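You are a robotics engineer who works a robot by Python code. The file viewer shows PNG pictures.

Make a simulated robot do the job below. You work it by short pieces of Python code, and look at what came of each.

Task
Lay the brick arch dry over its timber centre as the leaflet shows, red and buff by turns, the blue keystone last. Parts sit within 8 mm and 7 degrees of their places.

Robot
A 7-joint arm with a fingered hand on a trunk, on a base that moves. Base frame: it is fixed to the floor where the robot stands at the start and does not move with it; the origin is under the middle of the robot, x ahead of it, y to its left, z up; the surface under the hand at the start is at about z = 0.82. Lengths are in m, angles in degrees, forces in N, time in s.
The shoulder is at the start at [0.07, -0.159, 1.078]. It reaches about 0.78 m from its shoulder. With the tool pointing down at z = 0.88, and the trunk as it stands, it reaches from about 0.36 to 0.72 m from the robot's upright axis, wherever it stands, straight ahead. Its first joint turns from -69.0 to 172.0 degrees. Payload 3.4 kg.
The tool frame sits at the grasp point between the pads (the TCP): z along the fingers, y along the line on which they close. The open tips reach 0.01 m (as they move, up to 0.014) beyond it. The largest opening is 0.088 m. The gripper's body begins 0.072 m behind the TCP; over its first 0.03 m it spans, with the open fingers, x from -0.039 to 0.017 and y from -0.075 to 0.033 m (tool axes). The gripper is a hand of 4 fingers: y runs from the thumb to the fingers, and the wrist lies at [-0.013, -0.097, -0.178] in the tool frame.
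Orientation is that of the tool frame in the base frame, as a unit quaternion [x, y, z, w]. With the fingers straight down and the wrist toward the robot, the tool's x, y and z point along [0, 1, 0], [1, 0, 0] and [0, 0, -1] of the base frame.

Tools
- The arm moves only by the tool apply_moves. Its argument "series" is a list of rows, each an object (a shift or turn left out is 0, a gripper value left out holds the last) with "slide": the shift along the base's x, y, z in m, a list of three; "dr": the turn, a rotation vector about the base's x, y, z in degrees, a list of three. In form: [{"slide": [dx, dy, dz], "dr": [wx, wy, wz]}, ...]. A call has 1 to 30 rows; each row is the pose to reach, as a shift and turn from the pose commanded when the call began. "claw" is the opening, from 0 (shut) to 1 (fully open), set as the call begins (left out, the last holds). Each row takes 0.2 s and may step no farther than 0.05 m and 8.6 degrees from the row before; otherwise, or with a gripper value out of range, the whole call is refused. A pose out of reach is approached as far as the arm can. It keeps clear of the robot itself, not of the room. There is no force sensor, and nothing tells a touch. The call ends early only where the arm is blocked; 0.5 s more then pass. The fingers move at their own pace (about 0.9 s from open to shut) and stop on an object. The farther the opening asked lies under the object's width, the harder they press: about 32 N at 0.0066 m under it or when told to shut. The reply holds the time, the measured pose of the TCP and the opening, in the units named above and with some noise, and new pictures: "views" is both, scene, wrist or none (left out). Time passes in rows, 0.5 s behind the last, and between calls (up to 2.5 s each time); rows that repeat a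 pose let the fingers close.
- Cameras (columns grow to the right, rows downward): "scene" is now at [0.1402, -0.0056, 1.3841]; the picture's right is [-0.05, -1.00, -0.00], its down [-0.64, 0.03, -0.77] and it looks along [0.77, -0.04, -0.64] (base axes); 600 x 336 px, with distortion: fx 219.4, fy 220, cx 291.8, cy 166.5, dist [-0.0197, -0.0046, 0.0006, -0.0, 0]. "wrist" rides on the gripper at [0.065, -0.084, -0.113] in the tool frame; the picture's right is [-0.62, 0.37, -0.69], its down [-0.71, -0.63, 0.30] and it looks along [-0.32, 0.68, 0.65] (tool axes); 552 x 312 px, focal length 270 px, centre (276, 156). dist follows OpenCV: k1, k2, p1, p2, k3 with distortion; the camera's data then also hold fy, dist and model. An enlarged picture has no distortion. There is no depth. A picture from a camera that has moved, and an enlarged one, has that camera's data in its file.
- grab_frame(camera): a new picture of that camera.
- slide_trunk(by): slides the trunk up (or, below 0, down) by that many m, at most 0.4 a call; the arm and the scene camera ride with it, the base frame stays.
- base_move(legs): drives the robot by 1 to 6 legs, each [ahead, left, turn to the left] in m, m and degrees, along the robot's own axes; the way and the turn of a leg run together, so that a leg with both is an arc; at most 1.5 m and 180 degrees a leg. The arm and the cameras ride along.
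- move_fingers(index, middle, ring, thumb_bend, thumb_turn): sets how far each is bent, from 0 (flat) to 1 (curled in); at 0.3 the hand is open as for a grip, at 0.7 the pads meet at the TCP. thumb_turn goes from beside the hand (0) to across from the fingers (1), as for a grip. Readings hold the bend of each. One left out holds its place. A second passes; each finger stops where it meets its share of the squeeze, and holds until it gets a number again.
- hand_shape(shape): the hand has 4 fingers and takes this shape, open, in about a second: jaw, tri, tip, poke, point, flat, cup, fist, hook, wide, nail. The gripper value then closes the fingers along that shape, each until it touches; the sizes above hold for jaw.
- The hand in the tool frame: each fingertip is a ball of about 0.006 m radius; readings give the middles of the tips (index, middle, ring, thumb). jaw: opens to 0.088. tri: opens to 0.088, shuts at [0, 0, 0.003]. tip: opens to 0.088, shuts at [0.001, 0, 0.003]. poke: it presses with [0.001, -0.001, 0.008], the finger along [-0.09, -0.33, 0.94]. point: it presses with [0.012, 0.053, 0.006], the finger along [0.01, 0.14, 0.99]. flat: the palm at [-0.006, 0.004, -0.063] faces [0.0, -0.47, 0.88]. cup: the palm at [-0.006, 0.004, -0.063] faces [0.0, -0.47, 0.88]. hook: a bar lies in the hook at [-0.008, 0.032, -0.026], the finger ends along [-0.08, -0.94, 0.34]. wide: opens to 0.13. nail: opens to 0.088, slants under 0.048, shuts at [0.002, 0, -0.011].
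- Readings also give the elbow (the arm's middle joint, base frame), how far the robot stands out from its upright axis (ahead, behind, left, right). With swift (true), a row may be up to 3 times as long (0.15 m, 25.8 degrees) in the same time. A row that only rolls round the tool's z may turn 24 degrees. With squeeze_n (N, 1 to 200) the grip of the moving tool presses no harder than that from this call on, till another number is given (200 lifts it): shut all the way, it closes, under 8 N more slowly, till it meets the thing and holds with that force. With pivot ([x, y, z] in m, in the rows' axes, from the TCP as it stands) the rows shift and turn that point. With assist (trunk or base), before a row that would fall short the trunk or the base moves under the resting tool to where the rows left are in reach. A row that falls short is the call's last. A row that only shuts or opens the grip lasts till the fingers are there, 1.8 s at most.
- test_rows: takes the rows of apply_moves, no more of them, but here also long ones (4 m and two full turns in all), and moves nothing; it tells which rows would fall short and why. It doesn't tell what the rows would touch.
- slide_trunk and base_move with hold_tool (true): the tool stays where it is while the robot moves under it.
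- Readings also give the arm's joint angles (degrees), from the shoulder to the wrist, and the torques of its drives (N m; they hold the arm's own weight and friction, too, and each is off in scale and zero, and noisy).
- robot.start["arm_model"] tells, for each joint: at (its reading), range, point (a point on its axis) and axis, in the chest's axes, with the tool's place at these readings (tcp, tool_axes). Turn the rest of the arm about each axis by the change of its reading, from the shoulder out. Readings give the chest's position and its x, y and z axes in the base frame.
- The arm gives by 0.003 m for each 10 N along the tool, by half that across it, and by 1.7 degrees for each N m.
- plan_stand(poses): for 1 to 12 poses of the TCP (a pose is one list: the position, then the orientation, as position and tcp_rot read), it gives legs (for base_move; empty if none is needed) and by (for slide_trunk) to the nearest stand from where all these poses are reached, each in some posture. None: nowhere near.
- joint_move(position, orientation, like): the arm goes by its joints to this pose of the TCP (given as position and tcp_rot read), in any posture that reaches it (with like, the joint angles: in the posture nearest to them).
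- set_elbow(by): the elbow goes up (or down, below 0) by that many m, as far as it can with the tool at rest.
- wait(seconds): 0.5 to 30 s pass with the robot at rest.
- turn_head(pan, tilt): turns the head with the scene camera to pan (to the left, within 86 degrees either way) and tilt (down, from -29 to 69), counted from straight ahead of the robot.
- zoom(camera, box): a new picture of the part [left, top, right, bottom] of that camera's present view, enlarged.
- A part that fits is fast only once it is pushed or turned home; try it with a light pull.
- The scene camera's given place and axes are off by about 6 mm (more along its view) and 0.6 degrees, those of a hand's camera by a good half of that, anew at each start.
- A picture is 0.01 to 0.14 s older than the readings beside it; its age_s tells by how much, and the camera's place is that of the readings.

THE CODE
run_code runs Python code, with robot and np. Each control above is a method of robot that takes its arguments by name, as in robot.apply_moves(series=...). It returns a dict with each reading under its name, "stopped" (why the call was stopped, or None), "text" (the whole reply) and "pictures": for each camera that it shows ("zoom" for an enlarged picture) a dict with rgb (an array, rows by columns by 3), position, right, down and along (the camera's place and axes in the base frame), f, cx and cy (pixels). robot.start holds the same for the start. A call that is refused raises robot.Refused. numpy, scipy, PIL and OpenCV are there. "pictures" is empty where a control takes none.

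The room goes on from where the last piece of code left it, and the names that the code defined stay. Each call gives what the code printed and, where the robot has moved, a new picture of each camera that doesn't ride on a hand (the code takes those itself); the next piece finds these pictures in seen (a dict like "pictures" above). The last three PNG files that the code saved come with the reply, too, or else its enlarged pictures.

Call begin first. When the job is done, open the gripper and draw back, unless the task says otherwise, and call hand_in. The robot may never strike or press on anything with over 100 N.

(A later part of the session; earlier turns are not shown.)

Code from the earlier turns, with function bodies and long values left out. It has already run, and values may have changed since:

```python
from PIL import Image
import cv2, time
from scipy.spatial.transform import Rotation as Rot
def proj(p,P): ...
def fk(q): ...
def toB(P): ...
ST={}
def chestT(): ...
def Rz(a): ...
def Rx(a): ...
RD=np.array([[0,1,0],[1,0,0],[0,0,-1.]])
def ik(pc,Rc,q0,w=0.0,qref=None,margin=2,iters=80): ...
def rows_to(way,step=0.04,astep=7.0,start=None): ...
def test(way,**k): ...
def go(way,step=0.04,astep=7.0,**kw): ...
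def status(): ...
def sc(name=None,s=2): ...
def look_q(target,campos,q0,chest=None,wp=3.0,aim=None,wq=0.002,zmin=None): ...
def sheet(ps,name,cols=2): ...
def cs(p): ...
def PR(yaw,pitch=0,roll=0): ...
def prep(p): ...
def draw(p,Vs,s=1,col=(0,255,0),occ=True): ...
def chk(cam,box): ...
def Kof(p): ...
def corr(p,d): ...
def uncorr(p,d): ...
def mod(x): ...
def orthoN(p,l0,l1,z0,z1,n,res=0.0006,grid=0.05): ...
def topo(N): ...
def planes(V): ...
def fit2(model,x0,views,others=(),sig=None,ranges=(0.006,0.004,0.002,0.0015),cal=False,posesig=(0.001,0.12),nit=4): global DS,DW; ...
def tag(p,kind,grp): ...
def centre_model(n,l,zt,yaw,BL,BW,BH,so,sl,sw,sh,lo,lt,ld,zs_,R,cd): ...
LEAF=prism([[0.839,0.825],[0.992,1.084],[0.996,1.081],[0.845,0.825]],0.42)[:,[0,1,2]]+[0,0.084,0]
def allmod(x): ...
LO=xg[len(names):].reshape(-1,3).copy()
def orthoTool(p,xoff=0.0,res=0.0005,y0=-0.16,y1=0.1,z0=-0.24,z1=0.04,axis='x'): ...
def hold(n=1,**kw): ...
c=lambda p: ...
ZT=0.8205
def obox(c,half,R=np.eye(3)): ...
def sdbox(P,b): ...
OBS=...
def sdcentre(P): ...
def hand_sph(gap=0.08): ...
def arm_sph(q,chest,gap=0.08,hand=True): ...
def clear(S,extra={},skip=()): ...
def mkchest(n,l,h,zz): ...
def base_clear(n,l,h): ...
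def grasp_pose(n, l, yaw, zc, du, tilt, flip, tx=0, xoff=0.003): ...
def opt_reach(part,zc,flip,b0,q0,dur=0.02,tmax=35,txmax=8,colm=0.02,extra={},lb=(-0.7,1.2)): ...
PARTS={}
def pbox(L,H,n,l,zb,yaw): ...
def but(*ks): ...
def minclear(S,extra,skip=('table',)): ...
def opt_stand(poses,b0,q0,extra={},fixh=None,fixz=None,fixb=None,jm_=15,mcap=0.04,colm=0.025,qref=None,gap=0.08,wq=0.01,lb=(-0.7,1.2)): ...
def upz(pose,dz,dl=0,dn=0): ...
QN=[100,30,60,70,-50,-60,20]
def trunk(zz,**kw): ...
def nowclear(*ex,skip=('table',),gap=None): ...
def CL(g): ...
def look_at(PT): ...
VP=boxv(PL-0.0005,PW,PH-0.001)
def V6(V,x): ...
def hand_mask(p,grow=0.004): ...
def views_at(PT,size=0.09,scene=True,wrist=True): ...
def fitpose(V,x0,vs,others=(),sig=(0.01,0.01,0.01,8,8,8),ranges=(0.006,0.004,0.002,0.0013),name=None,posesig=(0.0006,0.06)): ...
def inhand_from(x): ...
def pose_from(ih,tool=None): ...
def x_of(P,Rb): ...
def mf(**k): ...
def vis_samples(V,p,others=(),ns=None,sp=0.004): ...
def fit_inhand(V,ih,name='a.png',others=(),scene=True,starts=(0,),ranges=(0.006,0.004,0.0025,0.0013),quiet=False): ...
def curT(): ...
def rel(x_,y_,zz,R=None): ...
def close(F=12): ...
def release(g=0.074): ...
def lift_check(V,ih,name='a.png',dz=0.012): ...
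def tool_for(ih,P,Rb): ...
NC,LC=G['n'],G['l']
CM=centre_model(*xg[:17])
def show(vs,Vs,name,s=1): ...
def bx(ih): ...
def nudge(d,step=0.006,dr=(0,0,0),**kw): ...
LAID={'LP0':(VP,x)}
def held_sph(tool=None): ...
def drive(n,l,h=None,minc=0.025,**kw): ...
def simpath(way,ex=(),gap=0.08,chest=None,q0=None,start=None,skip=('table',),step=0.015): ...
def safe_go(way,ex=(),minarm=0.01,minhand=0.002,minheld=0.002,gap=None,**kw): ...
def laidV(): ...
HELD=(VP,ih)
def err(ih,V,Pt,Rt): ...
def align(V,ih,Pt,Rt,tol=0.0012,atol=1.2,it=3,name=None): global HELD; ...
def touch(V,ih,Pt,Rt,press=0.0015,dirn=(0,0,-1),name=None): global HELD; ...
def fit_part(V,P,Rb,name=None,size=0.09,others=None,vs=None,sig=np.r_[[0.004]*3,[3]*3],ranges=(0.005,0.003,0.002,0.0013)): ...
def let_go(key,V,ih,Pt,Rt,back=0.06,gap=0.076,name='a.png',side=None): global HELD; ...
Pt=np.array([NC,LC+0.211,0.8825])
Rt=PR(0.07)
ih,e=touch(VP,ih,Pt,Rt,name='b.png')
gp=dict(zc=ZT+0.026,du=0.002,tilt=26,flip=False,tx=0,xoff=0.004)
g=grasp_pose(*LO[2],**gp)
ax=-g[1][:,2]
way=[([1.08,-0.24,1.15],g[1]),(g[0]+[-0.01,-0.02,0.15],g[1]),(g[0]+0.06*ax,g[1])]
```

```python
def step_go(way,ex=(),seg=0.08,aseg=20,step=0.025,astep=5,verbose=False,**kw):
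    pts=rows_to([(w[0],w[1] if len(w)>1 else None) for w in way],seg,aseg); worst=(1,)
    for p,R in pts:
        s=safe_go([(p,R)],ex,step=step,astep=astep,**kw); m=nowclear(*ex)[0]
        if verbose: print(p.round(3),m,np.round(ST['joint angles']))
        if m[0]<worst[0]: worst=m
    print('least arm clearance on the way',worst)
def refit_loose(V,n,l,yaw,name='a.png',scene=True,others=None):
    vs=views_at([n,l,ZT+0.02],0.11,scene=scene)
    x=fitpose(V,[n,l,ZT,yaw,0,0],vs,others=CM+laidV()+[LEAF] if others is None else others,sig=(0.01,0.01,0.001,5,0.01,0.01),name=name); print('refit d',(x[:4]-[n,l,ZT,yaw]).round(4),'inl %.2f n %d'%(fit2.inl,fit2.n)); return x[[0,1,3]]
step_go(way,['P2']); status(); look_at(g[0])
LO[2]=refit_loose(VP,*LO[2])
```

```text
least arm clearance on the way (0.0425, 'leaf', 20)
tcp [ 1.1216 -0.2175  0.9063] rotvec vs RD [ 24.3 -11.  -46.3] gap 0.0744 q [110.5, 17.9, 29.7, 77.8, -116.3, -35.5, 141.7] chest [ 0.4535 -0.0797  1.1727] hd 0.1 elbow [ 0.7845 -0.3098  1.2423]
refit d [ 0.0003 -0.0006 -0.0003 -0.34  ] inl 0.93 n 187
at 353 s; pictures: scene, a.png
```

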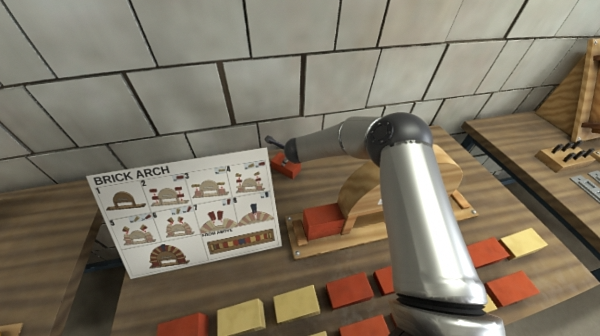

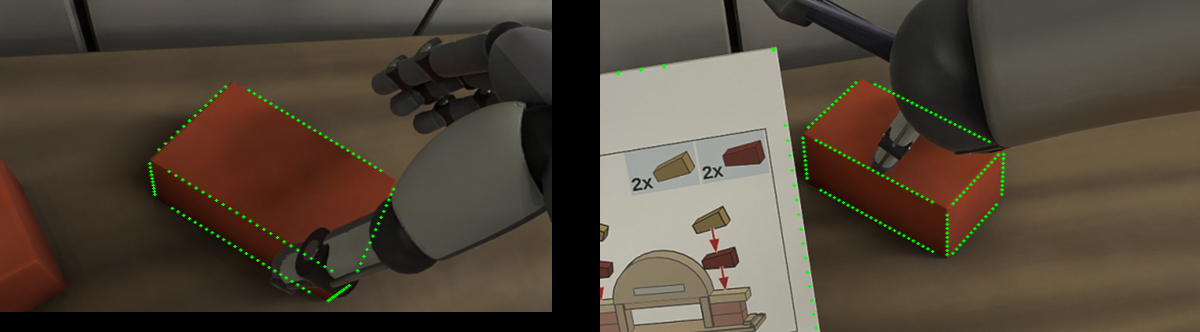

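```python
def grab(key,V,pose,gp,F=12):
    global HELD
    g=grasp_pose(*pose,**gp); ax=-g[1][:,2]
    s=safe_go([(g[0]+0.04*ax,g[1],0.015),(g[0],g[1],0.01)],[key]); print('at grip',s['arm'],s['hand'],(curT()[0]-g[0]).round(4))
    ih0=inhand_from([pose[0],pose[1],ZT,pose[2],0,0])
    close(F); ih=lift_check(V,ih0); del PARTS[key]; HELD=(V,ih); return ih
ih=grab('P2',VP,LO[2],gp)
way=[tool_for(ih,[1.13,-0.22,0.93],PR(-47)),tool_for(ih,[1.06,-0.23,1.02],PR(-10,10)),tool_for(ih,[0.98,-0.21,1.06],PR(0,15))]
print(test(way)); print(simpath(way,[],0.056))
```

```text
at grip (0.0411, 'leaf', 20, [1.133, -0.21, 0.875]) (0.0536, 'P1', 24, [1.142, -0.202, 0.851]) [ 0.0024  0.0012 -0.0012]
closed 0.05 [[0.0045, 0.0304, 0.0034], [-0.009, 0.0317, 0.0027], [-0.0236, 0.0315, 0.0003], [0.0001, -0.0332, 0.0031]]
in-hand change (u,v,z mm; deg) [-0.2  0.2 -1.8] [-0.6  0.5 -0.6] inl 1.00 n 121
lifted [  1.1424  -0.2019   0.8303 -48.5159  -0.4897  -0.6548] 0.05
every row is in reach
fingertips at the last pose, as now bent (base frame): [[1.028, 0.034, 1.088], [1.031, 0.022, 1.086], [1.036, 0.008, 1.086], [0.968, 0.015, 1.087]]
{'e': 0.0002, 'jm': 21, 'arm': (0.0369, 'leaf', 20, [1.139, -0.208, 0.904]), 'hand': (0.061, 'P1', 24, [1.143, -0.203, 0.876]), 'held': (0.0228, 'leaf', 47, [0.98, -0.199, 1.089]), 'q': [149.0, 42.0, 33.0, 112.0, -83.0, -38.0, 62.0]}
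at 358 s; pictures: scene, a.png
```

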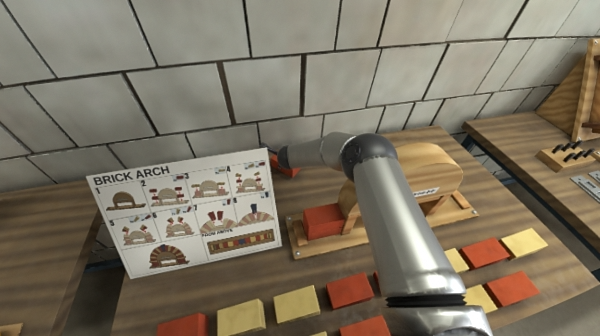

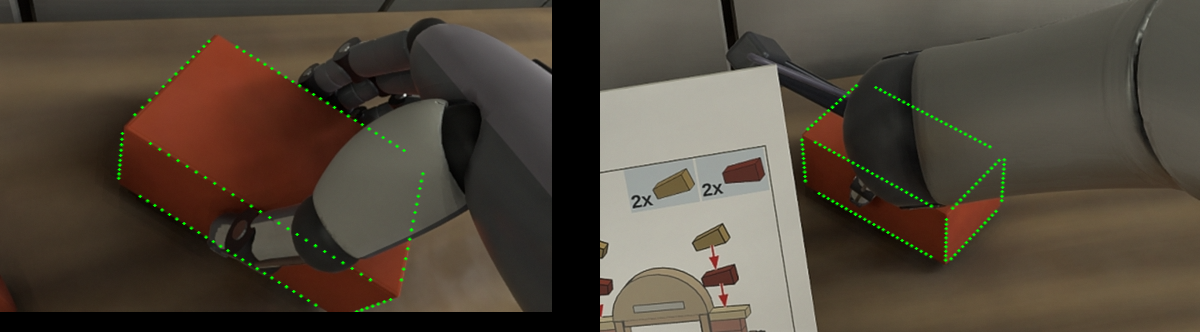

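```python
way=[tool_for(ih,[1.13,-0.22,0.93],PR(-47)),tool_for(ih,[1.07,-0.24,1.02],PR(-10,5)),tool_for(ih,[0.99,-0.235,1.06],PR(0,5))]
step_go(way); print(drive(0.22,-0.08,0)); print(drive(0.22,-0.56,0)); status(); look_at([NC,LC-0.21,0.9])
ih=fit_inhand(VP,ih,None,starts=(0,-8,8)); HELD=(VP,ih)
way=[tool_for(ih,[0.77,LC-0.225,0.95],PR(0)),tool_for(ih,[NC,LC-0.222,0.90],PR(0)),tool_for(ih,[NC,LC-0.214,0.865],PR(0))]
print(safe_go(way,step=0.02))
Pt=np.array([NC-0.0003,LC-0.2105,0.8385]); Rt=PR(0.07)
ih,e=align(VP,ih,Pt+[0,0,0.02],Rt,name='a.png')
```

```text
least arm clearance on the way (0.0357, 'leaf', 20)
[ 0.213  -0.0811  0.222 ]
Traceback (most recent call last):
  File "code73", line 3, in <module>
    step_go(way); print(drive(0.22,-0.08,0)); print(drive(0.22,-0.56,0)); status(); look_at([NC,LC-0.21,0.9])
                                                    ~~~~~^^^^^^^^^^^^^^
  File "code64", line 15, in drive
    if worst[0]<minc: raise RuntimeError('drive: arm too near %s'%(worst,))
                      ^^^^^^^^^^^^^^^^^^^^^^^^^^^^^^^^^^^^^^^^^^^^^^^^^^^^^
RuntimeError: drive: arm too near (0.0216, 'centre', 48, array([ 0.217, -0.321,  0.222]))
at 368 s; pictures: scene
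```

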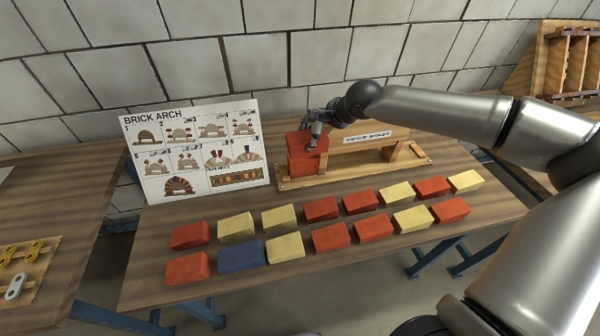

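```python
safe_go([tool_for(ih,[0.705,-0.24,0.97],PR(0))],step=0.025)
print(drive(0.22,-0.56,0)); status(); look_at([NC,LC-0.21,0.9])
ih=fit_inhand(VP,ih,None,starts=(0,-8,8)); HELD=(VP,ih)
way=[tool_for(ih,[0.77,LC-0.225,0.93],PR(0)),tool_for(ih,[NC,LC-0.222,0.90],PR(0)),tool_for(ih,[NC,LC-0.214,0.865],PR(0))]
print(safe_go(way,step=0.02))
Pt=np.array([NC-0.0003,LC-0.2105,0.8385]); Rt=PR(0.07)
ih,e=align(VP,ih,Pt+[0,0,0.02],Rt,name='a.png')
```

```text
[ 0.2208 -0.5504  0.3861]
tcp [ 0.7123 -0.7034  1.0004] rotvec vs RD [25.4 -0.5  1.3] gap 0.0496 q [142.7, 63.7, 25.0, 119.7, -98.0, -24.4, 63.7] chest [ 0.2208 -0.5504  1.1718] hd 0.4 elbow [ 0.3916 -0.951   1.2664]
in-hand change (u,v,z mm; deg) [-0.6  0.5 -0.7] [ 0.1  2.1 -0.3] inl 0.96 n 158
{'e': 0.0002, 'jm': 27, 'arm': (0.0534, 'centre', 24, [0.863, -0.676, 0.897]), 'hand': (0.0389, 'centre', 12, [0.863, -0.676, 0.897]), 'held': (0.0029, 'centre', 0, [0.863, -0.676, 0.897]), 'q': [100.0, 37.0, 49.0, 74.0, -71.0, -16.0, 37.0]}
 align [-0.4 -0.3  1.2] [ 0.4 -0.3  0.1] inl 0.94 n 129
at 378 s; pictures: scene, a.png
```

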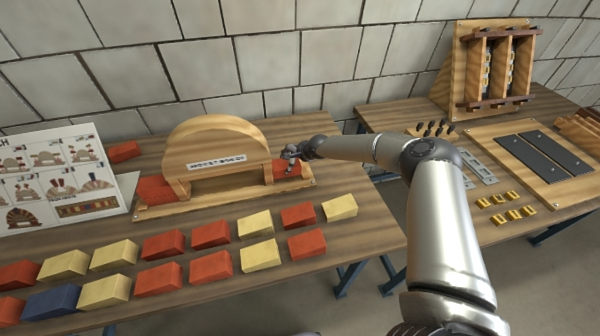

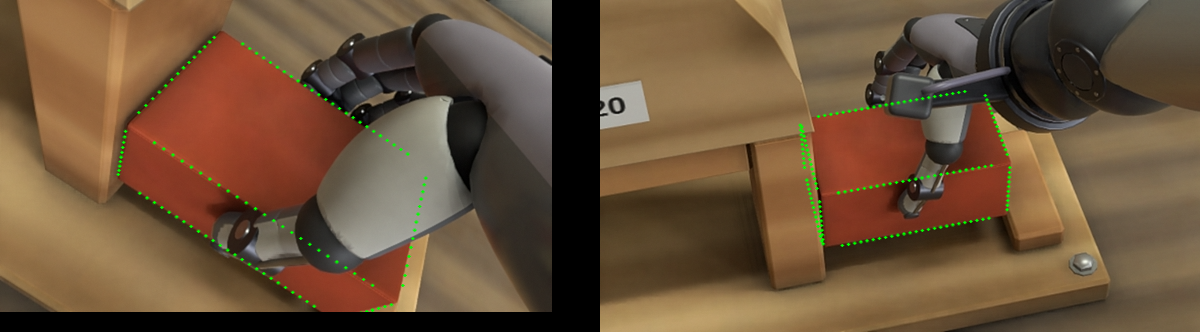

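```python
nudge([0,0,-0.014],0.004); ih=fit_inhand(VP,ih,None,others=CM+laidV()); print(err(ih,VP,Pt,Rt))
ih,e=touch(VP,ih,Pt,Rt,name='b.png')
assert abs(e[2])<0.002 and np.abs(e).max()<0.004
let_go('RP0',VP,ih,Pt,Rt)
```

```text
in-hand change (u,v,z mm; deg) [-0.4 -0.1  0.7] [-0.  -0.7 -0.4] inl 0.79 n 126
(array([-0.0017, -0.0006,  0.0073]), array([-0.2145, -0.3511, -0.2416]))
 touch [ 1.4 -0.4 -1.2] [-1.  -0.2 -0.2] dtq [-1.5  0.6 -0.9  0.5  0.1 -0.5 -0.2] inl 0.97 n 110
RP0 laid: err mm [ 0.8 -0.2 -0.8] deg [-0.5 -0.1 -0.3] inl 0.96 n 184
at 383 s; pictures: scene, b.png, a.png
```

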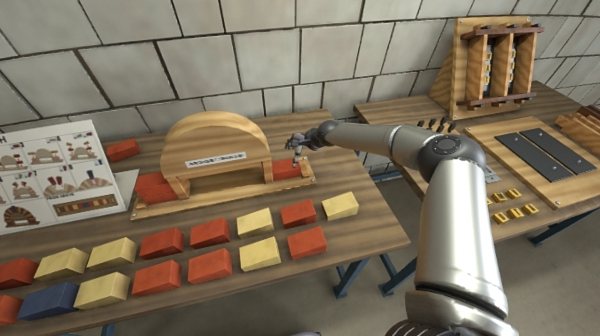

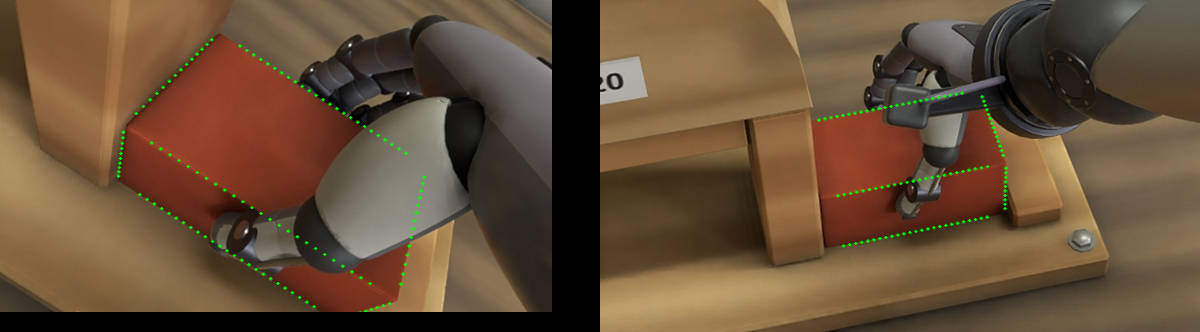

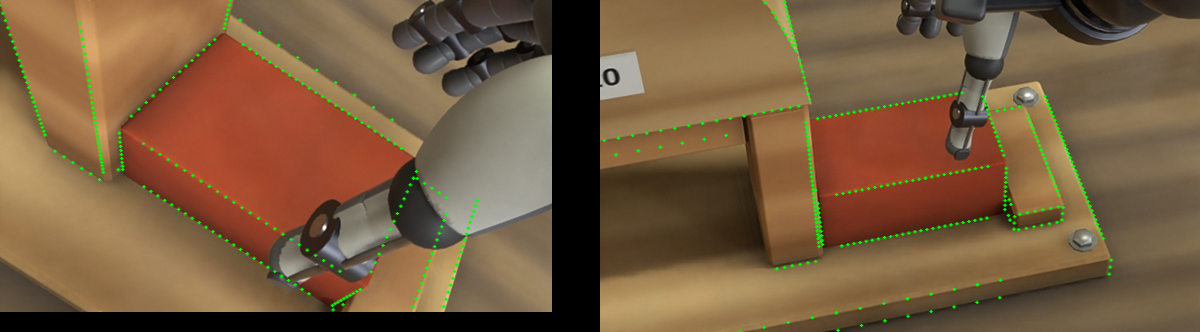

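```python
safe_go([([0.80,-0.72,1.02],Rx(15)@RD),([0.70,-0.70,1.25],RD)])
print(drive(0.25,-0.075,0)); print(drive(0.485,-0.075,0)); status()
gp=dict(zc=ZT+0.028,du=0.003,tilt=34,flip=False,tx=0,xoff=0.004)
g=grasp_pose(*LO[1],**gp); ax=-g[1][:,2]
way=[([1.10,-0.20,1.16],g[1]),([1.16,-0.16,0.98],g[1]),(g[0]+0.06*ax,g[1])]
for zc in (1.12,1.145,1.17): print(zc,simpath(way+[g],['P1'],0.076,chest=(np.r_[chestT()[0][:2],zc],chestT()[1])))
print(test(way+[g]))
```

```text
[ 0.2503 -0.0753  0.3749]
[ 0.4856 -0.0745  0.3749]
tcp [ 0.9678 -0.2195  1.2513] rotvec vs RD [ 0.1  0.1 -0.3] gap 0.0776 q [157.6, 45.3, 53.9, 99.6, -70.9, -74.6, 45.4] chest [ 0.4856 -0.0745  1.1625] hd 0.4 elbow [ 0.6524 -0.4118  1.3526]
1.12 {'e': 0.0002, 'jm': 14, 'arm': (-0.0027, 'centre', 4, [1.14, -0.056, 0.853]), 'hand': (0.0741, 'gus1', 24, [1.14, -0.056, 0.853]), 'held': (1,), 'q': [85.0, 20.0, 69.0, 50.0, -39.0, -30.0, -4.0]}
1.145 {'e': 0.0002, 'jm': 15, 'arm': (0.0086, 'centre', 4, [1.14, -0.056, 0.853]), 'hand': (0.074, 'gus1', 24, [1.14, -0.056, 0.853]), 'held': (1,), 'q': [82.0, 18.0, 71.0, 46.0, -38.0, -30.0, -8.0]}
1.17 {'e': 0.0002, 'jm': 15, 'arm': (0.0212, 'centre', 4, [1.142, -0.064, 0.866]), 'hand': (0.074, 'gus1', 24, [1.14, -0.056, 0.853]), 'held': (1,), 'q': [78.0, 16.0, 73.0, 41.0, -37.0, -31.0, -13.0]}
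every row is in reach
fingertips at the last pose, as now bent (base frame): [[1.157, 0.226, 0.854], [1.163, 0.217, 0.845], [1.17, 0.204, 0.84], [1.083, 0.177, 0.851]]
at 392 s; pictures: scene
```

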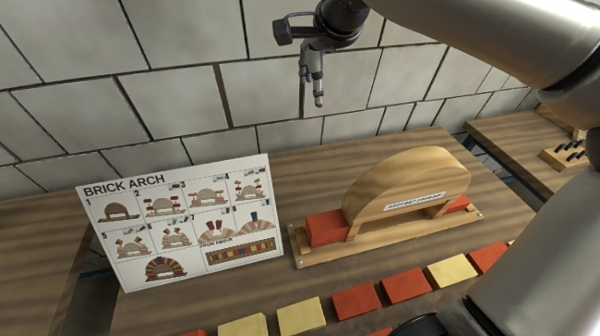

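```python
trunk(1.18)
def armclr(*ex):
    S=arm_sph(ST['joint angles'],chestT(),ST['finger_gap']); return {k:(round(float(v.min()),3),int(v.argmin())) for k,v in clear(S,but(*ex)).items() if v.min()<0.05}
step_go(way,['P1'],verbose=True); status(); print(armclr('P1')); look_at([1.0,-0.15,1.0])
print(simpath([g],['P1'],0.076)); print(test([g]))
LO[1]=refit_loose(VP,*LO[1],scene=False)
```

```text
[ 1.011 -0.212  1.232] (0.2204, 'centre', 4) [147.  48.  55.  93. -65. -64.  36.]
[ 1.055 -0.206  1.196] (0.1725, 'centre', 4) [133.  48.  59.  82. -54. -56.  22.]
[ 1.1  -0.2   1.16] (0.1196, 'centre', 4) [117.  43.  67.  65. -39. -56.   4.]
[ 1.12  -0.187  1.1  ] (0.0922, 'centre', 4) [108.  41.  69.  64. -42. -50.   2.]
[ 1.14  -0.173  1.04 ] (0.0636, 'centre', 4) [ 99.  36.  70.  55. -38. -47.  -5.]
[ 1.16 -0.16  0.98] (0.0402, 'centre', 4) [ 90.  28.  72.  44. -34. -46. -13.]
[ 1.155 -0.124  0.941] (0.035, 'centre', 4) [ 87.  25.  71.  45. -34. -40. -13.]
[ 1.15  -0.088  0.903] (0.0326, 'centre', 4) [ 83.  20.  70.  43. -34. -34. -13.]
least arm clearance on the way (0.0326, 'centre', 4)
tcp [ 1.1493 -0.0869  0.9033] rotvec vs RD [33.5  5.2 17.6] gap 0.0777 q [83.0, 20.2, 70.3, 43.2, -33.8, -34.5, -13.2] chest [ 0.4848 -0.0737  1.1814] hd 0.4 elbow [ 0.8244 -0.3033  1.1382]
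{'leaf': (0.049, 24), 'centre': (0.033, 4)}
{'e': 0.0001, 'jm': 35, 'arm': (0.0302, 'centre', 4, [1.144, -0.071, 0.878]), 'hand': (0.074, 'gus1', 24, [1.14, -0.056, 0.853]), 'held': (1,), 'q': [76.0, 14.0, 72.0, 37.0, -33.0, -31.0, -17.0]}
every row is in reach
fingertips at the last pose, as now bent (base frame): [[1.159, 0.226, 0.854], [1.165, 0.216, 0.845], [1.173, 0.204, 0.84], [1.085, 0.176, 0.851]]
refit d [-0.0003 -0.0002 -0.0003 -0.521 ] inl 0.96 n 82
at 403 s; pictures: scene, a.png
```

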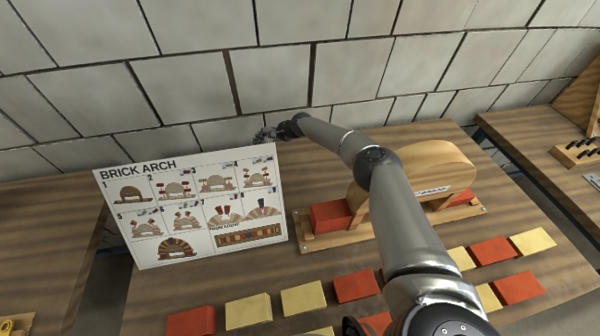

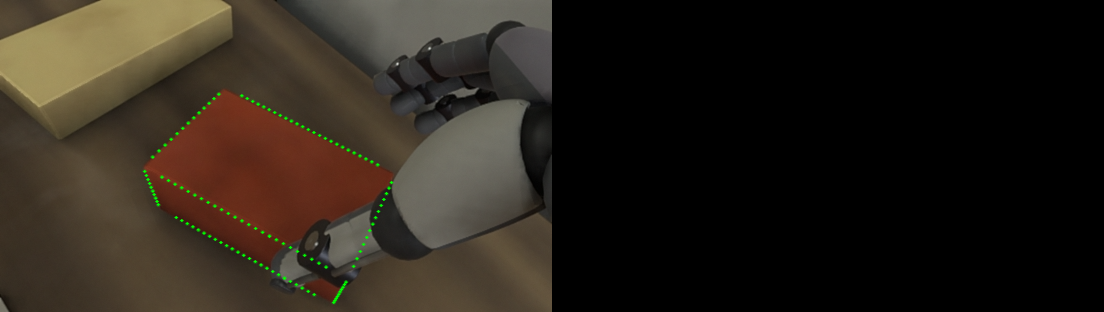

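```python
def OCC(): return CM+laidV()+[LEAF]
def lift_check(V,ih,name='a.png',dz=0.012):
    nudge([0,0,dz]); ih=fit_inhand(V,ih,name,others=OCC()); x=x_of(*pose_from(ih)); print('lifted',x,ST['finger_gap'])
    if not(0.044<ST['finger_gap']<0.06) or fit_inhand.q[0]<0.6 or np.abs(fit_inhand.d[1]).max()>8: raise RuntimeError('check grip')
    return ih
ih=grab('P1',VP,LO[1],gp)
way=[tool_for(ih,[1.15,-0.10,0.88],PR(17)),tool_for(ih,[1.15,-0.17,0.96],PR(15)),tool_for(ih,[1.08,-0.235,1.08],PR(5,10)),tool_for(ih,[1.0,-0.235,1.08],PR(0,10))]
step_go(way); status()
```

```text
at grip (0.0295, 'centre', 4, [1.144, -0.07, 0.875]) (0.0729, 'gus1', 24, [1.139, -0.056, 0.853]) [-0.0008 -0.0026 -0.0002]
closed 0.0507 [[0.0051, 0.0317, 0.0026], [-0.0089, 0.0323, 0.0029], [-0.0232, 0.0326, 0.0005], [-0.0003, -0.0325, 0.0031]]
in-hand change (u,v,z mm; deg) [ 1.4 -0.9 -1.6] [-0.3 -1.5 -0.2] inl 0.98 n 66
lifted [ 1.1396 -0.0568  0.8302 17.3378  1.505  -0.287 ] 0.0506
least arm clearance on the way (0.0233, 'centre', 4)
tcp [ 0.9986 -0.2315  1.1143] rotvec vs RD [25.3 -0.6  0.8] gap 0.0519 q [148.1, 63.0, 37.4, 112.0, -75.6, -39.9, 48.5] chest [ 0.4848 -0.0757  1.1808] hd 0.4 elbow [ 0.65   -0.4703  1.2903]
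at 417 s; pictures: scene, a.png
```

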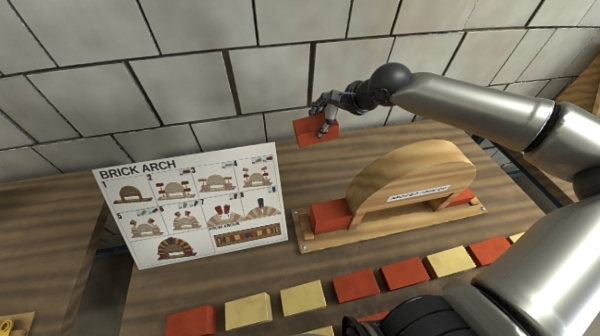

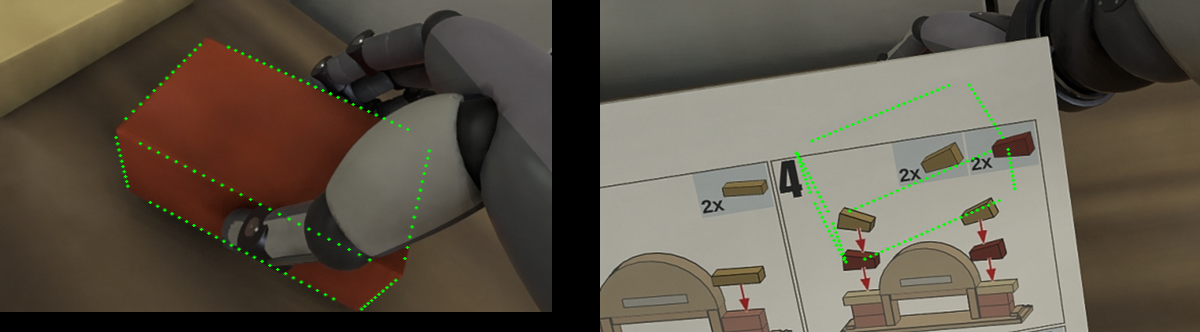

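```python
print(drive(0.21,-0.075,0)); safe_go([tool_for(ih,[0.705,-0.24,0.97],PR(0))],step=0.025)
print(drive(0.22,-0.56,0)); look_at([NC,LC-0.21,0.9])
ih=fit_inhand(VP,ih,None,starts=(0,-8,8)); HELD=(VP,ih)
way=[tool_for(ih,[0.77,LC-0.225,0.94],PR(0)),tool_for(ih,[NC,LC-0.222,0.92],PR(0)),tool_for(ih,[NC,LC-0.216,0.90],PR(0))]
print(safe_go(way,step=0.02))
Pt=np.array([NC-0.0003,LC-0.211,0.882]); Rt=PR(0.07)
ih,e=align(VP,ih,Pt+[0,-0.0005,0.007],Rt)
ih,e=touch(VP,ih,Pt,Rt,name='b.png',press=0.001)
assert abs(e[2])<0.002 and np.abs(e).max()<0.004
let_go('RP1',VP,ih,Pt,Rt)
```

```text
[ 0.2072 -0.0735  0.4625]
[ 0.2164 -0.5628 -0.3242]
in-hand change (u,v,z mm; deg) [ 0.5  0.4 -0.8] [ 0.  -1.   0.2] inl 0.90 n 167
{'e': 0.0002, 'jm': 31, 'arm': (0.0917, 'centre', 24, [0.862, -0.683, 0.935]), 'hand': (0.0322, 'RP0', 20, [0.862, -0.683, 0.935]), 'held': (0.0049, 'centre', 6, [0.862, -0.683, 0.935]), 'q': [91.0, 43.0, 65.0, 71.0, -54.0, -20.0, 17.0]}
 align [0.8 0.8 1.1] [-0.7 -0.1  0.2] inl 0.95 n 120
 touch [-1.8  0.3  1.2] [-0.9  0.2  0.3] dtq [ 0.2  1.   0.4 -0.1  0.   0.  -0. ] inl 0.80 n 142
RP1 laid: err mm [-3.   0.8  0.9] deg [ 0.3  0.8 -0.1] inl 0.75 n 186
at 435 s; pictures: scene, b.png, a.png
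```

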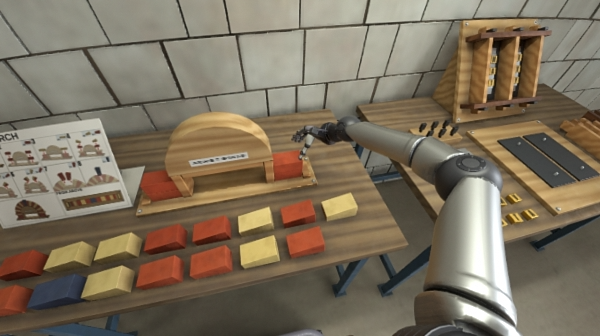

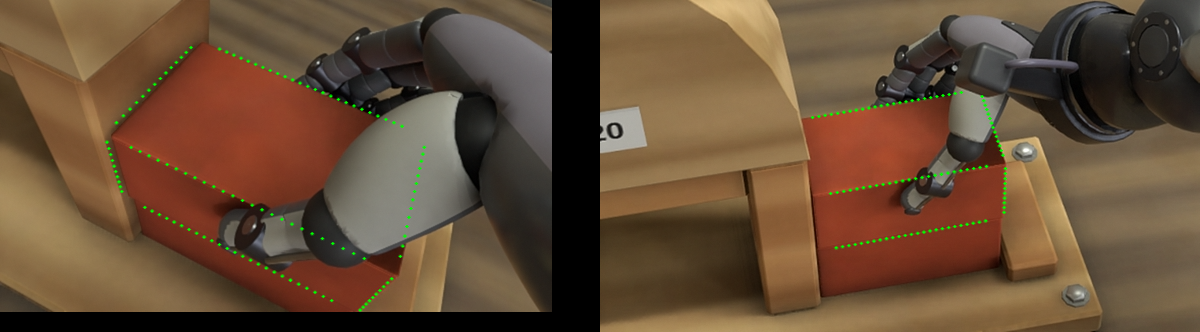

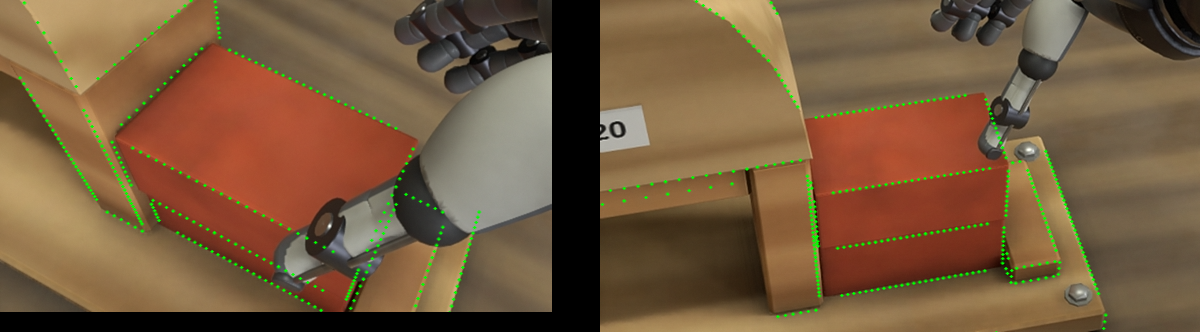

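```python
def refit_laid(keys,vs,name=None,sig=(0.004,0.004,0.002,2,2,1)):
    base=[(LAID[k][0],np.array(LAID[k][1][:3]),PR(*LAID[k][1][3:])) for k in keys]
    def poses(x):
        out=[]
        for (V,P,Rb),d in zip(base,x.reshape(-1,6)):
            c=V.mean(0); R2=Rb@Rot.from_rotvec(np.radians(d[3:])).as_matrix(); out.append((V,P+Rb@c+Rb@d[:3]-R2@c,R2))
        return out
    def mod(x): return [V@R.T+P for V,P,R in poses(x)]
    oth=CM+[V6(V,x) for k,(V,x) in LAID.items() if k not in keys]+[LEAF]
    x=fit2(mod,np.zeros(6*len(keys)),vs,others=oth,sig=np.tile(sig,len(keys)),ranges=(0.004,0.0025,0.0015,0.0012),posesig=(0.0004,0.04),nit=3)
    for k,(V,P,R) in zip(keys,poses(x)):
        LAID[k]=(V,x_of(P,R)); lo,hi=V.min(0),V.max(0); PARTS[k]=obox(P+R@((lo+hi)/2),(hi-lo)/2,R)
    if name: sheet([draw(p_,mod(x)+oth[:6]) for p_ in fit2.cams],name)
    print('inl %.2f n %d'%(fit2.inl,fit2.n))
q,p,R,cc,cost=look_q([NC,LC-0.23,0.9],[0.80,LC-0.33,1.12],ST['joint angles'],zmin=0.99,aim=[-0.45,-0.1,1]); print(q,p,cc)
safe_go([(curT()[0]+[0,-0.02,0.04],None),(p,R)])
vs=views_at([NC,LC-0.21,0.89],0.09); refit_laid(['RP0','RP1'],vs,'a.png')
for k in LAID: print(k,LAID[k][1]-[NC,LC,0,0,0,0])
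```

```text
[102.9917  45.3641  61.4305  57.8543 -53.0404 -55.6436  11.9689] [ 0.8309 -0.806   0.9895] [ 0.7891 -0.791   1.1367]
inl 0.74 n 328
LP0 [ 0.0006  0.2103  0.8378  0.1017  0.1286 -0.0137]
LP1 [ 0.0011  0.2106  0.8821  0.2958 -0.1138 -0.4787]
RP0 [-0.0007 -0.212   0.8389 -0.1438  0.4415 -0.7668]
RP1 [-0.0034 -0.2116  0.8821 -0.1905 -0.1105 -0.5189]
at 437 s; pictures: scene, a.png
```

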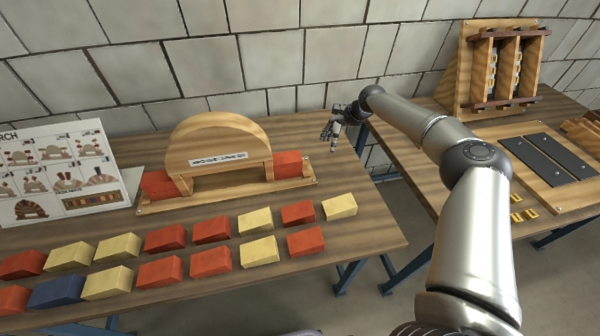

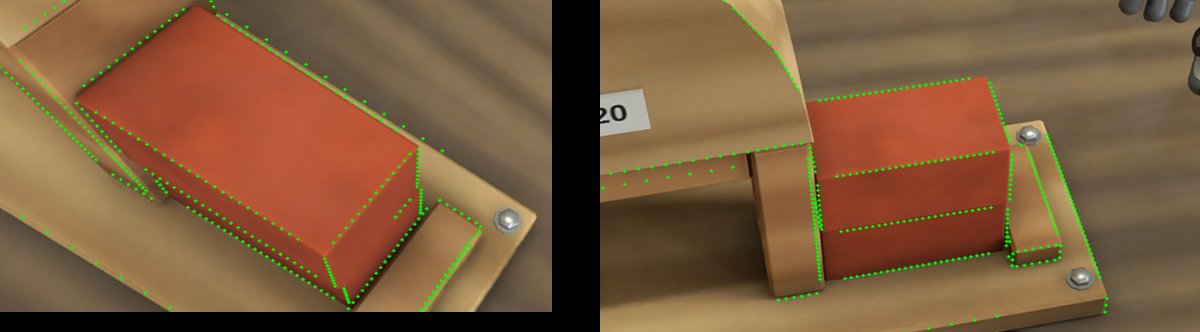

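```python
def regrip(key,gp,F=12):
    global HELD
    V,x=LAID[key]; P,Rb=np.array(x[:3]),PR(*x[3:]); flip=gp.get('flip',False)
    g0=grasp_pose(0,0,0,gp['zc'],gp['du'],gp['tilt'],flip,gp.get('tx',0),gp.get('xoff',0.004)); Q=Rb@PR(0).T; g=(P+Q@g0[0],Q@g0[1]); ax=-g[1][:,2]
    safe_go([(g[0]+0.07*ax,g[1]),(g[0]+0.03*ax,g[1],0.02),(g[0],g[1],0.01)],[key]); p,R=curT(); ih=(R.T@(P-p),R.T@Rb)
    close(F); del LAID[key]; del PARTS[key]; ih=fit_inhand(V,ih,None,others=OCC()); HELD=(V,ih); return ih
def fine(V,ih,Pt,Rt,h=0.003,dirn=(0,0,-1),tol=0.001,it=4):
    global HELD
    for i in range(it):
        e,ea=err(ih,V,np.array(Pt)-h*np.array(dirn),Rt)
        if np.abs(e).max()<tol and i>0: break
        nudge(-e*0.9,0.003); ih=fit_inhand(V,ih,None,others=OCC(),quiet=True); HELD=(V,ih); e,ea=err(ih,V,np.array(Pt)-h*np.array(dirn),Rt); print(' fine',(e*1000).round(1),ea.round(1),'inl %.2f n %d'%fit_inhand.q)
    return ih
ih=regrip('RP1',dict(zc=0.024,du=0,tilt=15))
ih=fine(VP,ih,Pt,Rt); ih,e=touch(VP,ih,Pt,Rt,press=0.0015,name='b.png')
assert abs(e[2])<0.002 and np.abs(e).max()<0.003
let_go('RP1',VP,ih,Pt,Rt)
```

```text
closed 0.0521 [[0.0047, 0.0292, 0.0024], [-0.01, 0.0304, 0.003], [-0.0248, 0.0308, -0.0006], [0.0004, -0.0343, 0.0024]]
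in-hand change (u,v,z mm; deg) [-0.9 -0.5  2.2] [ 1.3 -0.3 -0.1] inl 0.82 n 124
 fine [-0.3  0.8 -2.1] [-0.5 -0.2 -0.7] inl 0.92 n 100
 fine [-0.4 -0.1 -1.4] [ 0.3  1.1 -0.5] inl 0.91 n 112
 fine [-0.2  0.1 -0.9] [ 0.2  1.6 -0.6] inl 0.90 n 129
 touch [ 0.2 -0.6 -0. ] [-0.7  0.8 -0.6] dtq [-0.5 -0.1 -0.1  0.2  0.   0.1  0. ] inl 0.81 n 97
RP1 laid: err mm [0.3 0.3 0.2] deg [-0.7 -0.2 -0.5] inl 0.99 n 154
at 448 s; pictures: scene, b.png, a.png
```

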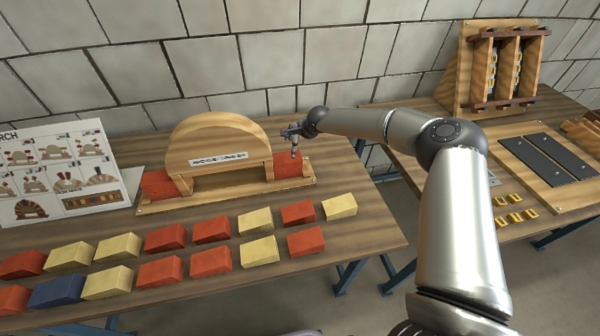

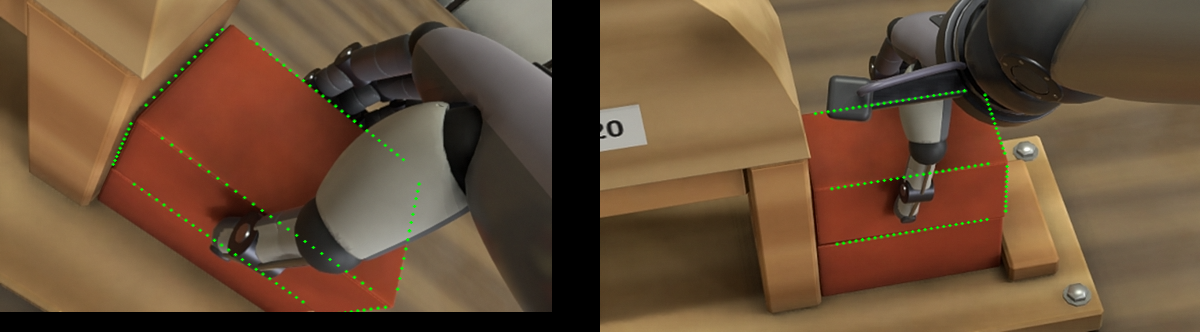

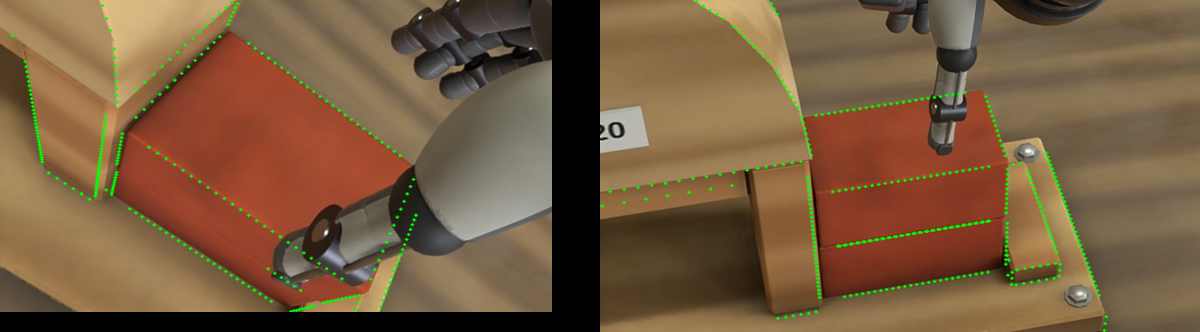

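```python
safe_go([([0.80,-0.72,1.04],Rx(15)@RD),([0.70,-0.70,1.25],RD)])
ex=but('I1'); ex={k:v for k,v in ex.items() if k[0] in 'LI'}
for b0,q0 in [((0.512,-0.103,21,1.06),[74,26,111,53,-78,-54,-70]),((0.54,-0.07,5,1.15),[80,20,90,40,-50,-50,-70]),((0.5,-0.13,35,1.12),[60,30,111,53,-78,-54,-70])]:
    for dur,txm in ((0.003,3),(0.003,7)):
        o=opt_reach(LO[5],ZT+0.018,False,b0,q0,dur=dur,tmax=25,txmax=txm,colm=0.025,extra=ex); S=arm_sph(o['q'],mkchest(*o['b']))
        print(o,{k:(round(float(v.min()),3),int(v.argmin())) for k,v in clear(S,ex).items() if v.min()<0.04},np.round(base_clear(*o['b'][:3]),3))
```

```text
{'ok': np.True_, 'q': array([ 72.,  25., 118.,  56., -90., -61., -62.]), 'b': array([ 0.507, -0.103, 21.677,  1.06 ]), 'du': np.float64(0.003), 'tilt': np.float64(-15.9), 'tx': np.float64(-3.0), 'm': np.float64(0.0138)} {'leaf': (0.015, 8), 'gus1': (0.015, 24), 'table': (0.015, 50), 'LP1': (0.016, 4), 'centre': (0.036, 4)} [0.025 0.015]
{'ok': np.True_, 'q': array([ 75.,  25., 110.,  51., -77., -59., -67.]), 'b': array([ 0.507, -0.103, 21.659,  1.06 ]), 'du': np.float64(0.003), 'tilt': np.float64(-12.8), 'tx': np.float64(-7.0), 'm': np.float64(0.0181)} {'leaf': (0.018, 7), 'gus1': (0.018, 24), 'table': (0.002, 50), 'LP1': (0.026, 4)} [0.025 0.015]
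{'ok': np.True_, 'q': array([ 72.,  25., 118.,  56., -90., -61., -62.]), 'b': array([ 0.507, -0.103, 21.669,  1.06 ]), 'du': np.float64(0.003), 'tilt': np.float64(-15.9), 'tx': np.float64(-3.0), 'm': np.float64(0.0138)} {'leaf': (0.015, 8), 'gus1': (0.015, 24), 'table': (0.015, 50), 'LP1': (0.016, 4), 'centre': (0.036, 4)} [0.025 0.015]
{'ok': np.True_, 'q': array([ 75.,  25., 110.,  51., -77., -59., -67.]), 'b': array([ 0.507, -0.103, 21.659,  1.06 ]), 'du': np.float64(0.003), 'tilt': np.float64(-12.8), 'tx': np.float64(-7.0), 'm': np.float64(0.0181)} {'leaf': (0.018, 7), 'gus1': (0.018, 24), 'table': (0.002, 50), 'LP1': (0.026, 4)} [0.025 0.015]
{'ok': np.True_, 'q': array([ 72.,  25., 118.,  56., -90., -61., -62.]), 'b': array([ 0.507, -0.103, 21.669,  1.06 ]), 'du': np.float64(0.003), 'tilt': np.float64(-15.9), 'tx': np.float64(-3.0), 'm': np.float64(0.0138)} {'leaf': (0.015, 8), 'gus1': (0.015, 24), 'table': (0.015, 50), 'LP1': (0.016, 4), 'centre': (0.036, 4)} [0.025 0.015]
{'ok': np.True_, 'q': array([ 75.,  25., 110.,  51., -77., -59., -67.]), 'b': array([ 0.507, -0.103, 21.658,  1.06 ]), 'du': np.float64(0.003), 'tilt': np.float64(-12.8), 'tx': np.float64(-7.0), 'm': np.float64(0.0181)} {'leaf': (0.018, 7), 'gus1': (0.018, 24), 'table': (0.002, 50), 'LP1': (0.026, 4)} [0.025 0.015]
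at 451 s; pictures: scene
```

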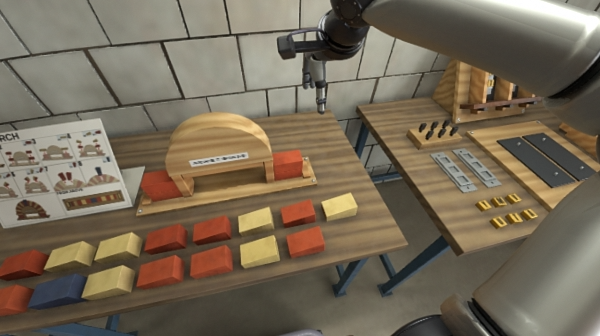

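```python
print(drive(0.25,-0.2,0))
safe_go([([0.75,-0.15,1.12],Rz(90)@RD)]); status(); look_at([0.7,-0.35,1.25])
def overlay_arm(p,name,s=2):
    im=cv2.resize(np.asarray(p['rgb']).astype('uint8'),None,fx=s,fy=s,interpolation=cv2.INTER_CUBIC)
    S=arm_sph(ST['joint angles'],chestT(),ST['finger_gap'])
    for sp in S[2:26]:
        v=toB(sp[:3])-p['position']; d=np.linalg.norm(v); v/=d
        if v@p['along']<0.4: continue
        a=np.cross(v,[0,0,1.]); a/=np.linalg.norm(a); b=np.cross(v,a); r=sp[3]/np.sqrt(1-(sp[3]/d)**2); t=np.linspace(0,2*np.pi,40)
        uv=proj(p,toB(sp[:3])+r*(np.outer(np.cos(t),a)+np.outer(np.sin(t),b))); cv2.polylines(im,[((uv+0.5)*s).astype('int32')],True,(0,255,0),1)
    Image.fromarray(im).save(name)
overlay_arm(cs(sc()),'a.png')
```

```text
[ 0.2495 -0.1992 -0.1658]
tcp [ 0.7499 -0.1516  1.1193] rotvec vs RD [ 0. -0. 90.] gap 0.0765 q [112.5, 26.9, 78.5, 80.9, -45.9, -63.8, -43.1] chest [ 0.2499 -0.1994  1.1815] hd -0.2 elbow [ 0.5633 -0.4589  1.2754]
at 458 s; pictures: scene, a.png
```

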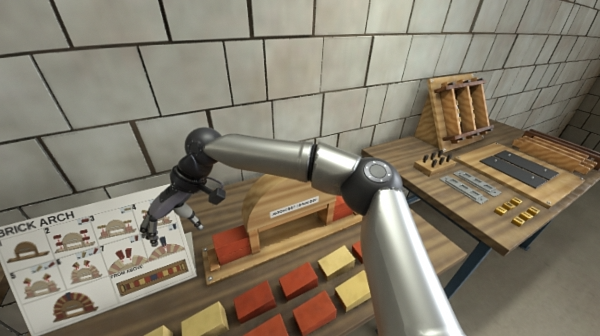

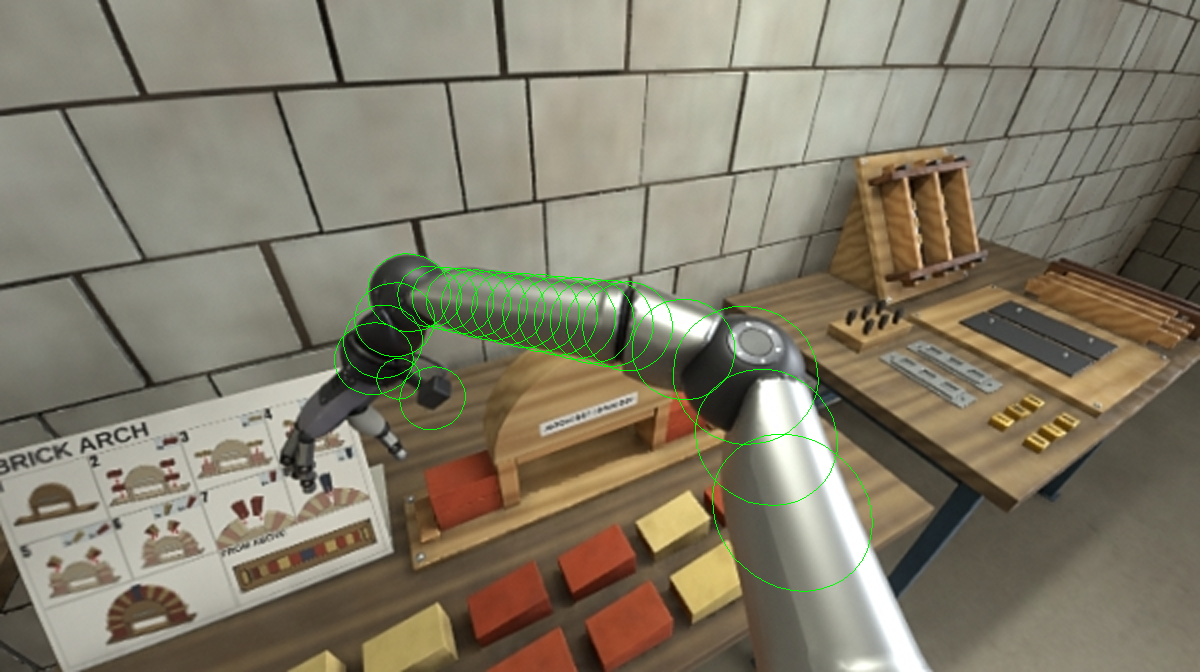

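```python
OBS['gus1']=obox([0.955,-0.045,0.89],[0.05,0.003,0.07]); OBS['gus1b']=obox([0.99,-0.045,0.84],[0.035,0.003,0.025])
def swivel(q,chest,pose,ex,span=14,dstep=4,gap=0.074):
    pc=chest[1].T@(pose[0]-chest[0]); Rc=chest[1].T@pose[1]; q0,e=ik(pc,Rc,q); out=[]
    if e>1e-3: return []
    for sgn in(1,-1):
        qq=q0.copy(); prev=None
        for i in range(span):
            if not(sgn==-1 and i==0):
                S=arm_sph(qq,chest,gap); m=minclear(S[:26],ex); out.append((sgn*i,round(float(S[4,2]),3),m[0],m[1],qq.copy()))
            p,R,pts,axs=fk(qq); J=np.vstack([np.cross(axs,p-pts).T,axs.T]); v=np.linalg.svd(J)[2][-1]
            if prev is None: v=v*np.sign(v[2])*sgn
            else: v=v*np.sign(v@prev)
            prev=v; qn,e=ik(pc,Rc,qq+dstep*v/np.abs(v).max())
            if e>1e-3 or np.abs(qn-qq).max()<0.5: break
            qq=qn
    return sorted(out,key=lambda o:o[0])
gpI=dict(zc=ZT+0.018,du=0.002,tilt=-12,flip=False,tx=-6,xoff=0.004)
g=grasp_pose(*LO[5],**gpI)
wayI=[g,upz(g,0.035,-0.01),upz(g,0.05,-0.06),upz(g,0.08,-0.12),upz(g,0.14,-0.18),upz(g,0.22,-0.24,-0.01),upz(g,0.32,-0.28,-0.04)]
for zc in (1.06,1.10,1.14):
    ch=mkchest(0.505,-0.108,21,zc); q=np.array([75,25,110,51,-77,-59,-67.]); print('trunk',zc,np.round(base_clear(0.505,-0.108,21),3))
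    for w in wayI:
        sw=swivel(q,ch,w,ex)
        if not sw: print('none'); continue
        b=max(sw,key=lambda o:min(o[2],0.05)-0.0003*abs(o[0])); q=b[4]; nat=[o for o in sw if o[0]==0][0]; good=[o[1] for o in sw if o[2]>0.012]
        print(w[0].round(3),'natural',nat[1:4],'best',b[1:4],q.round(0),'ok z',(min(good),max(good)) if good else None)
```

```text
trunk 1.06 [0.028 0.021]
[1.136 0.09  0.841] natural (1.006, 0.0123, 'leaf') best (1.006, 0.0123, 'leaf') [ 76.  22. 110.  48. -77. -60. -67.] ok z (1.0, 1.011)
[1.136 0.08  0.876] natural (1.02, 0.0132, 'leaf') best (1.02, 0.0132, 'leaf') [ 79.  25. 110.  51. -77. -63. -64.] ok z (0.997, 1.026)
[1.136 0.03  0.891] natural (1.022, -0.0061, 'centre') best (1.102, 0.0285, 'leaf') [103.  33.  64.  60. -33. -50. -77.] ok z (1.076, 1.108)
[ 1.136 -0.03   0.921] natural (1.116, 0.0081, 'centre') best (1.155, 0.0504, 'centre') [119.  36.  40.  66. -11. -51. -90.] ok z (1.123, 1.187)
[ 1.136 -0.09   0.981] natural (1.176, 0.0459, 'centre') best (1.183, 0.0526, 'centre') [129.  41.  34.  66.  -9. -60. -91.] ok z (1.15, 1.23)
[ 1.126 -0.15   1.061] natural (1.204, 0.0594, 'centre') best (1.204, 0.0594, 'centre') [139.  44.  31.  61. -11. -74. -89.] ok z (1.158, 1.255)
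[ 1.096 -0.19   1.161] natural (1.231, 0.0821, 'centre') best (1.231, 0.0821, 'centre') [148.  43.  31.  52. -11. -89. -84.] ok z (1.173, 1.275)
trunk 1.1 [0.028 0.021]
[1.136 0.09  0.841] natural (1.029, 0.0021, 'leaf') best (1.029, 0.0021, 'leaf') [ 73.  20. 110.  44. -76. -57. -72.] ok z None
[1.136 0.08  0.876] natural (1.042, 0.0059, 'leaf') best (1.042, 0.0059, 'leaf') [ 75.  24. 110.  50. -77. -60. -67.] ok z None
[1.136 0.03  0.891] natural (1.045, 0.0026, 'centre') best (1.104, 0.0307, 'leaf') [ 92.  35.  75.  59. -44. -50. -75.] ok z (0.993, 1.129)
[ 1.136 -0.03   0.921] natural (1.119, 0.0064, 'centre') best (1.164, 0.0531, 'centre') [111.  39.  48.  66. -18. -48. -89.] ok z (1.125, 1.195)
[ 1.136 -0.09   0.981] natural (1.188, 0.0515, 'centre') best (1.188, 0.0515, 'centre') [120.  46.  46.  68. -20. -57. -88.] ok z (1.156, 1.252)
[ 1.126 -0.15   1.061] natural (1.212, 0.0602, 'centre') best (1.212, 0.0602, 'centre') [132.  52.  44.  66. -23. -70. -85.] ok z (1.166, 1.282)
[ 1.096 -0.19   1.161] natural (1.24, 0.0827, 'centre') best (1.24, 0.0827, 'centre') [144.  52.  43.  61. -24. -84. -79.] ok z (1.178, 1.31)
trunk 1.14 [0.028 0.021]
[1.136 0.09  0.841] natural (1.053, -0.0122, 'leaf') best (1.053, -0.0122, 'leaf') [ 69.  17. 111.  38. -75. -55. -78.] ok z None
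[1.136 0.08  0.876] natural (1.065, -0.0035, 'leaf') best (1.065, -0.0035, 'leaf') [ 72.  22. 110.  46. -76. -57. -72.] ok z None
[1.136 0.03  0.891] natural (1.068, 0.0171, 'centre') best (1.099, 0.0296, 'leaf') [ 80.  34.  91.  57. -58. -52. -74.] ok z (1.018, 1.147)
[ 1.136 -0.03   0.921] natural (1.114, 0.0029, 'centre') best (1.165, 0.0499, 'centre') [100.  42.  60.  65. -30. -47. -86.] ok z (1.127, 1.194)
[ 1.136 -0.09   0.981] natural (1.191, 0.0492, 'centre') best (1.197, 0.056, 'centre') [111.  49.  55.  69. -28. -55. -87.] ok z (1.154, 1.264)
[ 1.126 -0.15   1.061] natural (1.222, 0.0658, 'centre') best (1.222, 0.0658, 'centre') [123.  56.  53.  69. -31. -67. -84.] ok z (1.172, 1.301)
[ 1.096 -0.19   1.161] natural (1.248, 0.0867, 'centre') best (1.248, 0.0867, 'centre') [137.  59.  53.  68. -33. -81. -77.] ok z (1.187, 1.332)
at 458 s; pictures: none, as the robot has not moved
```

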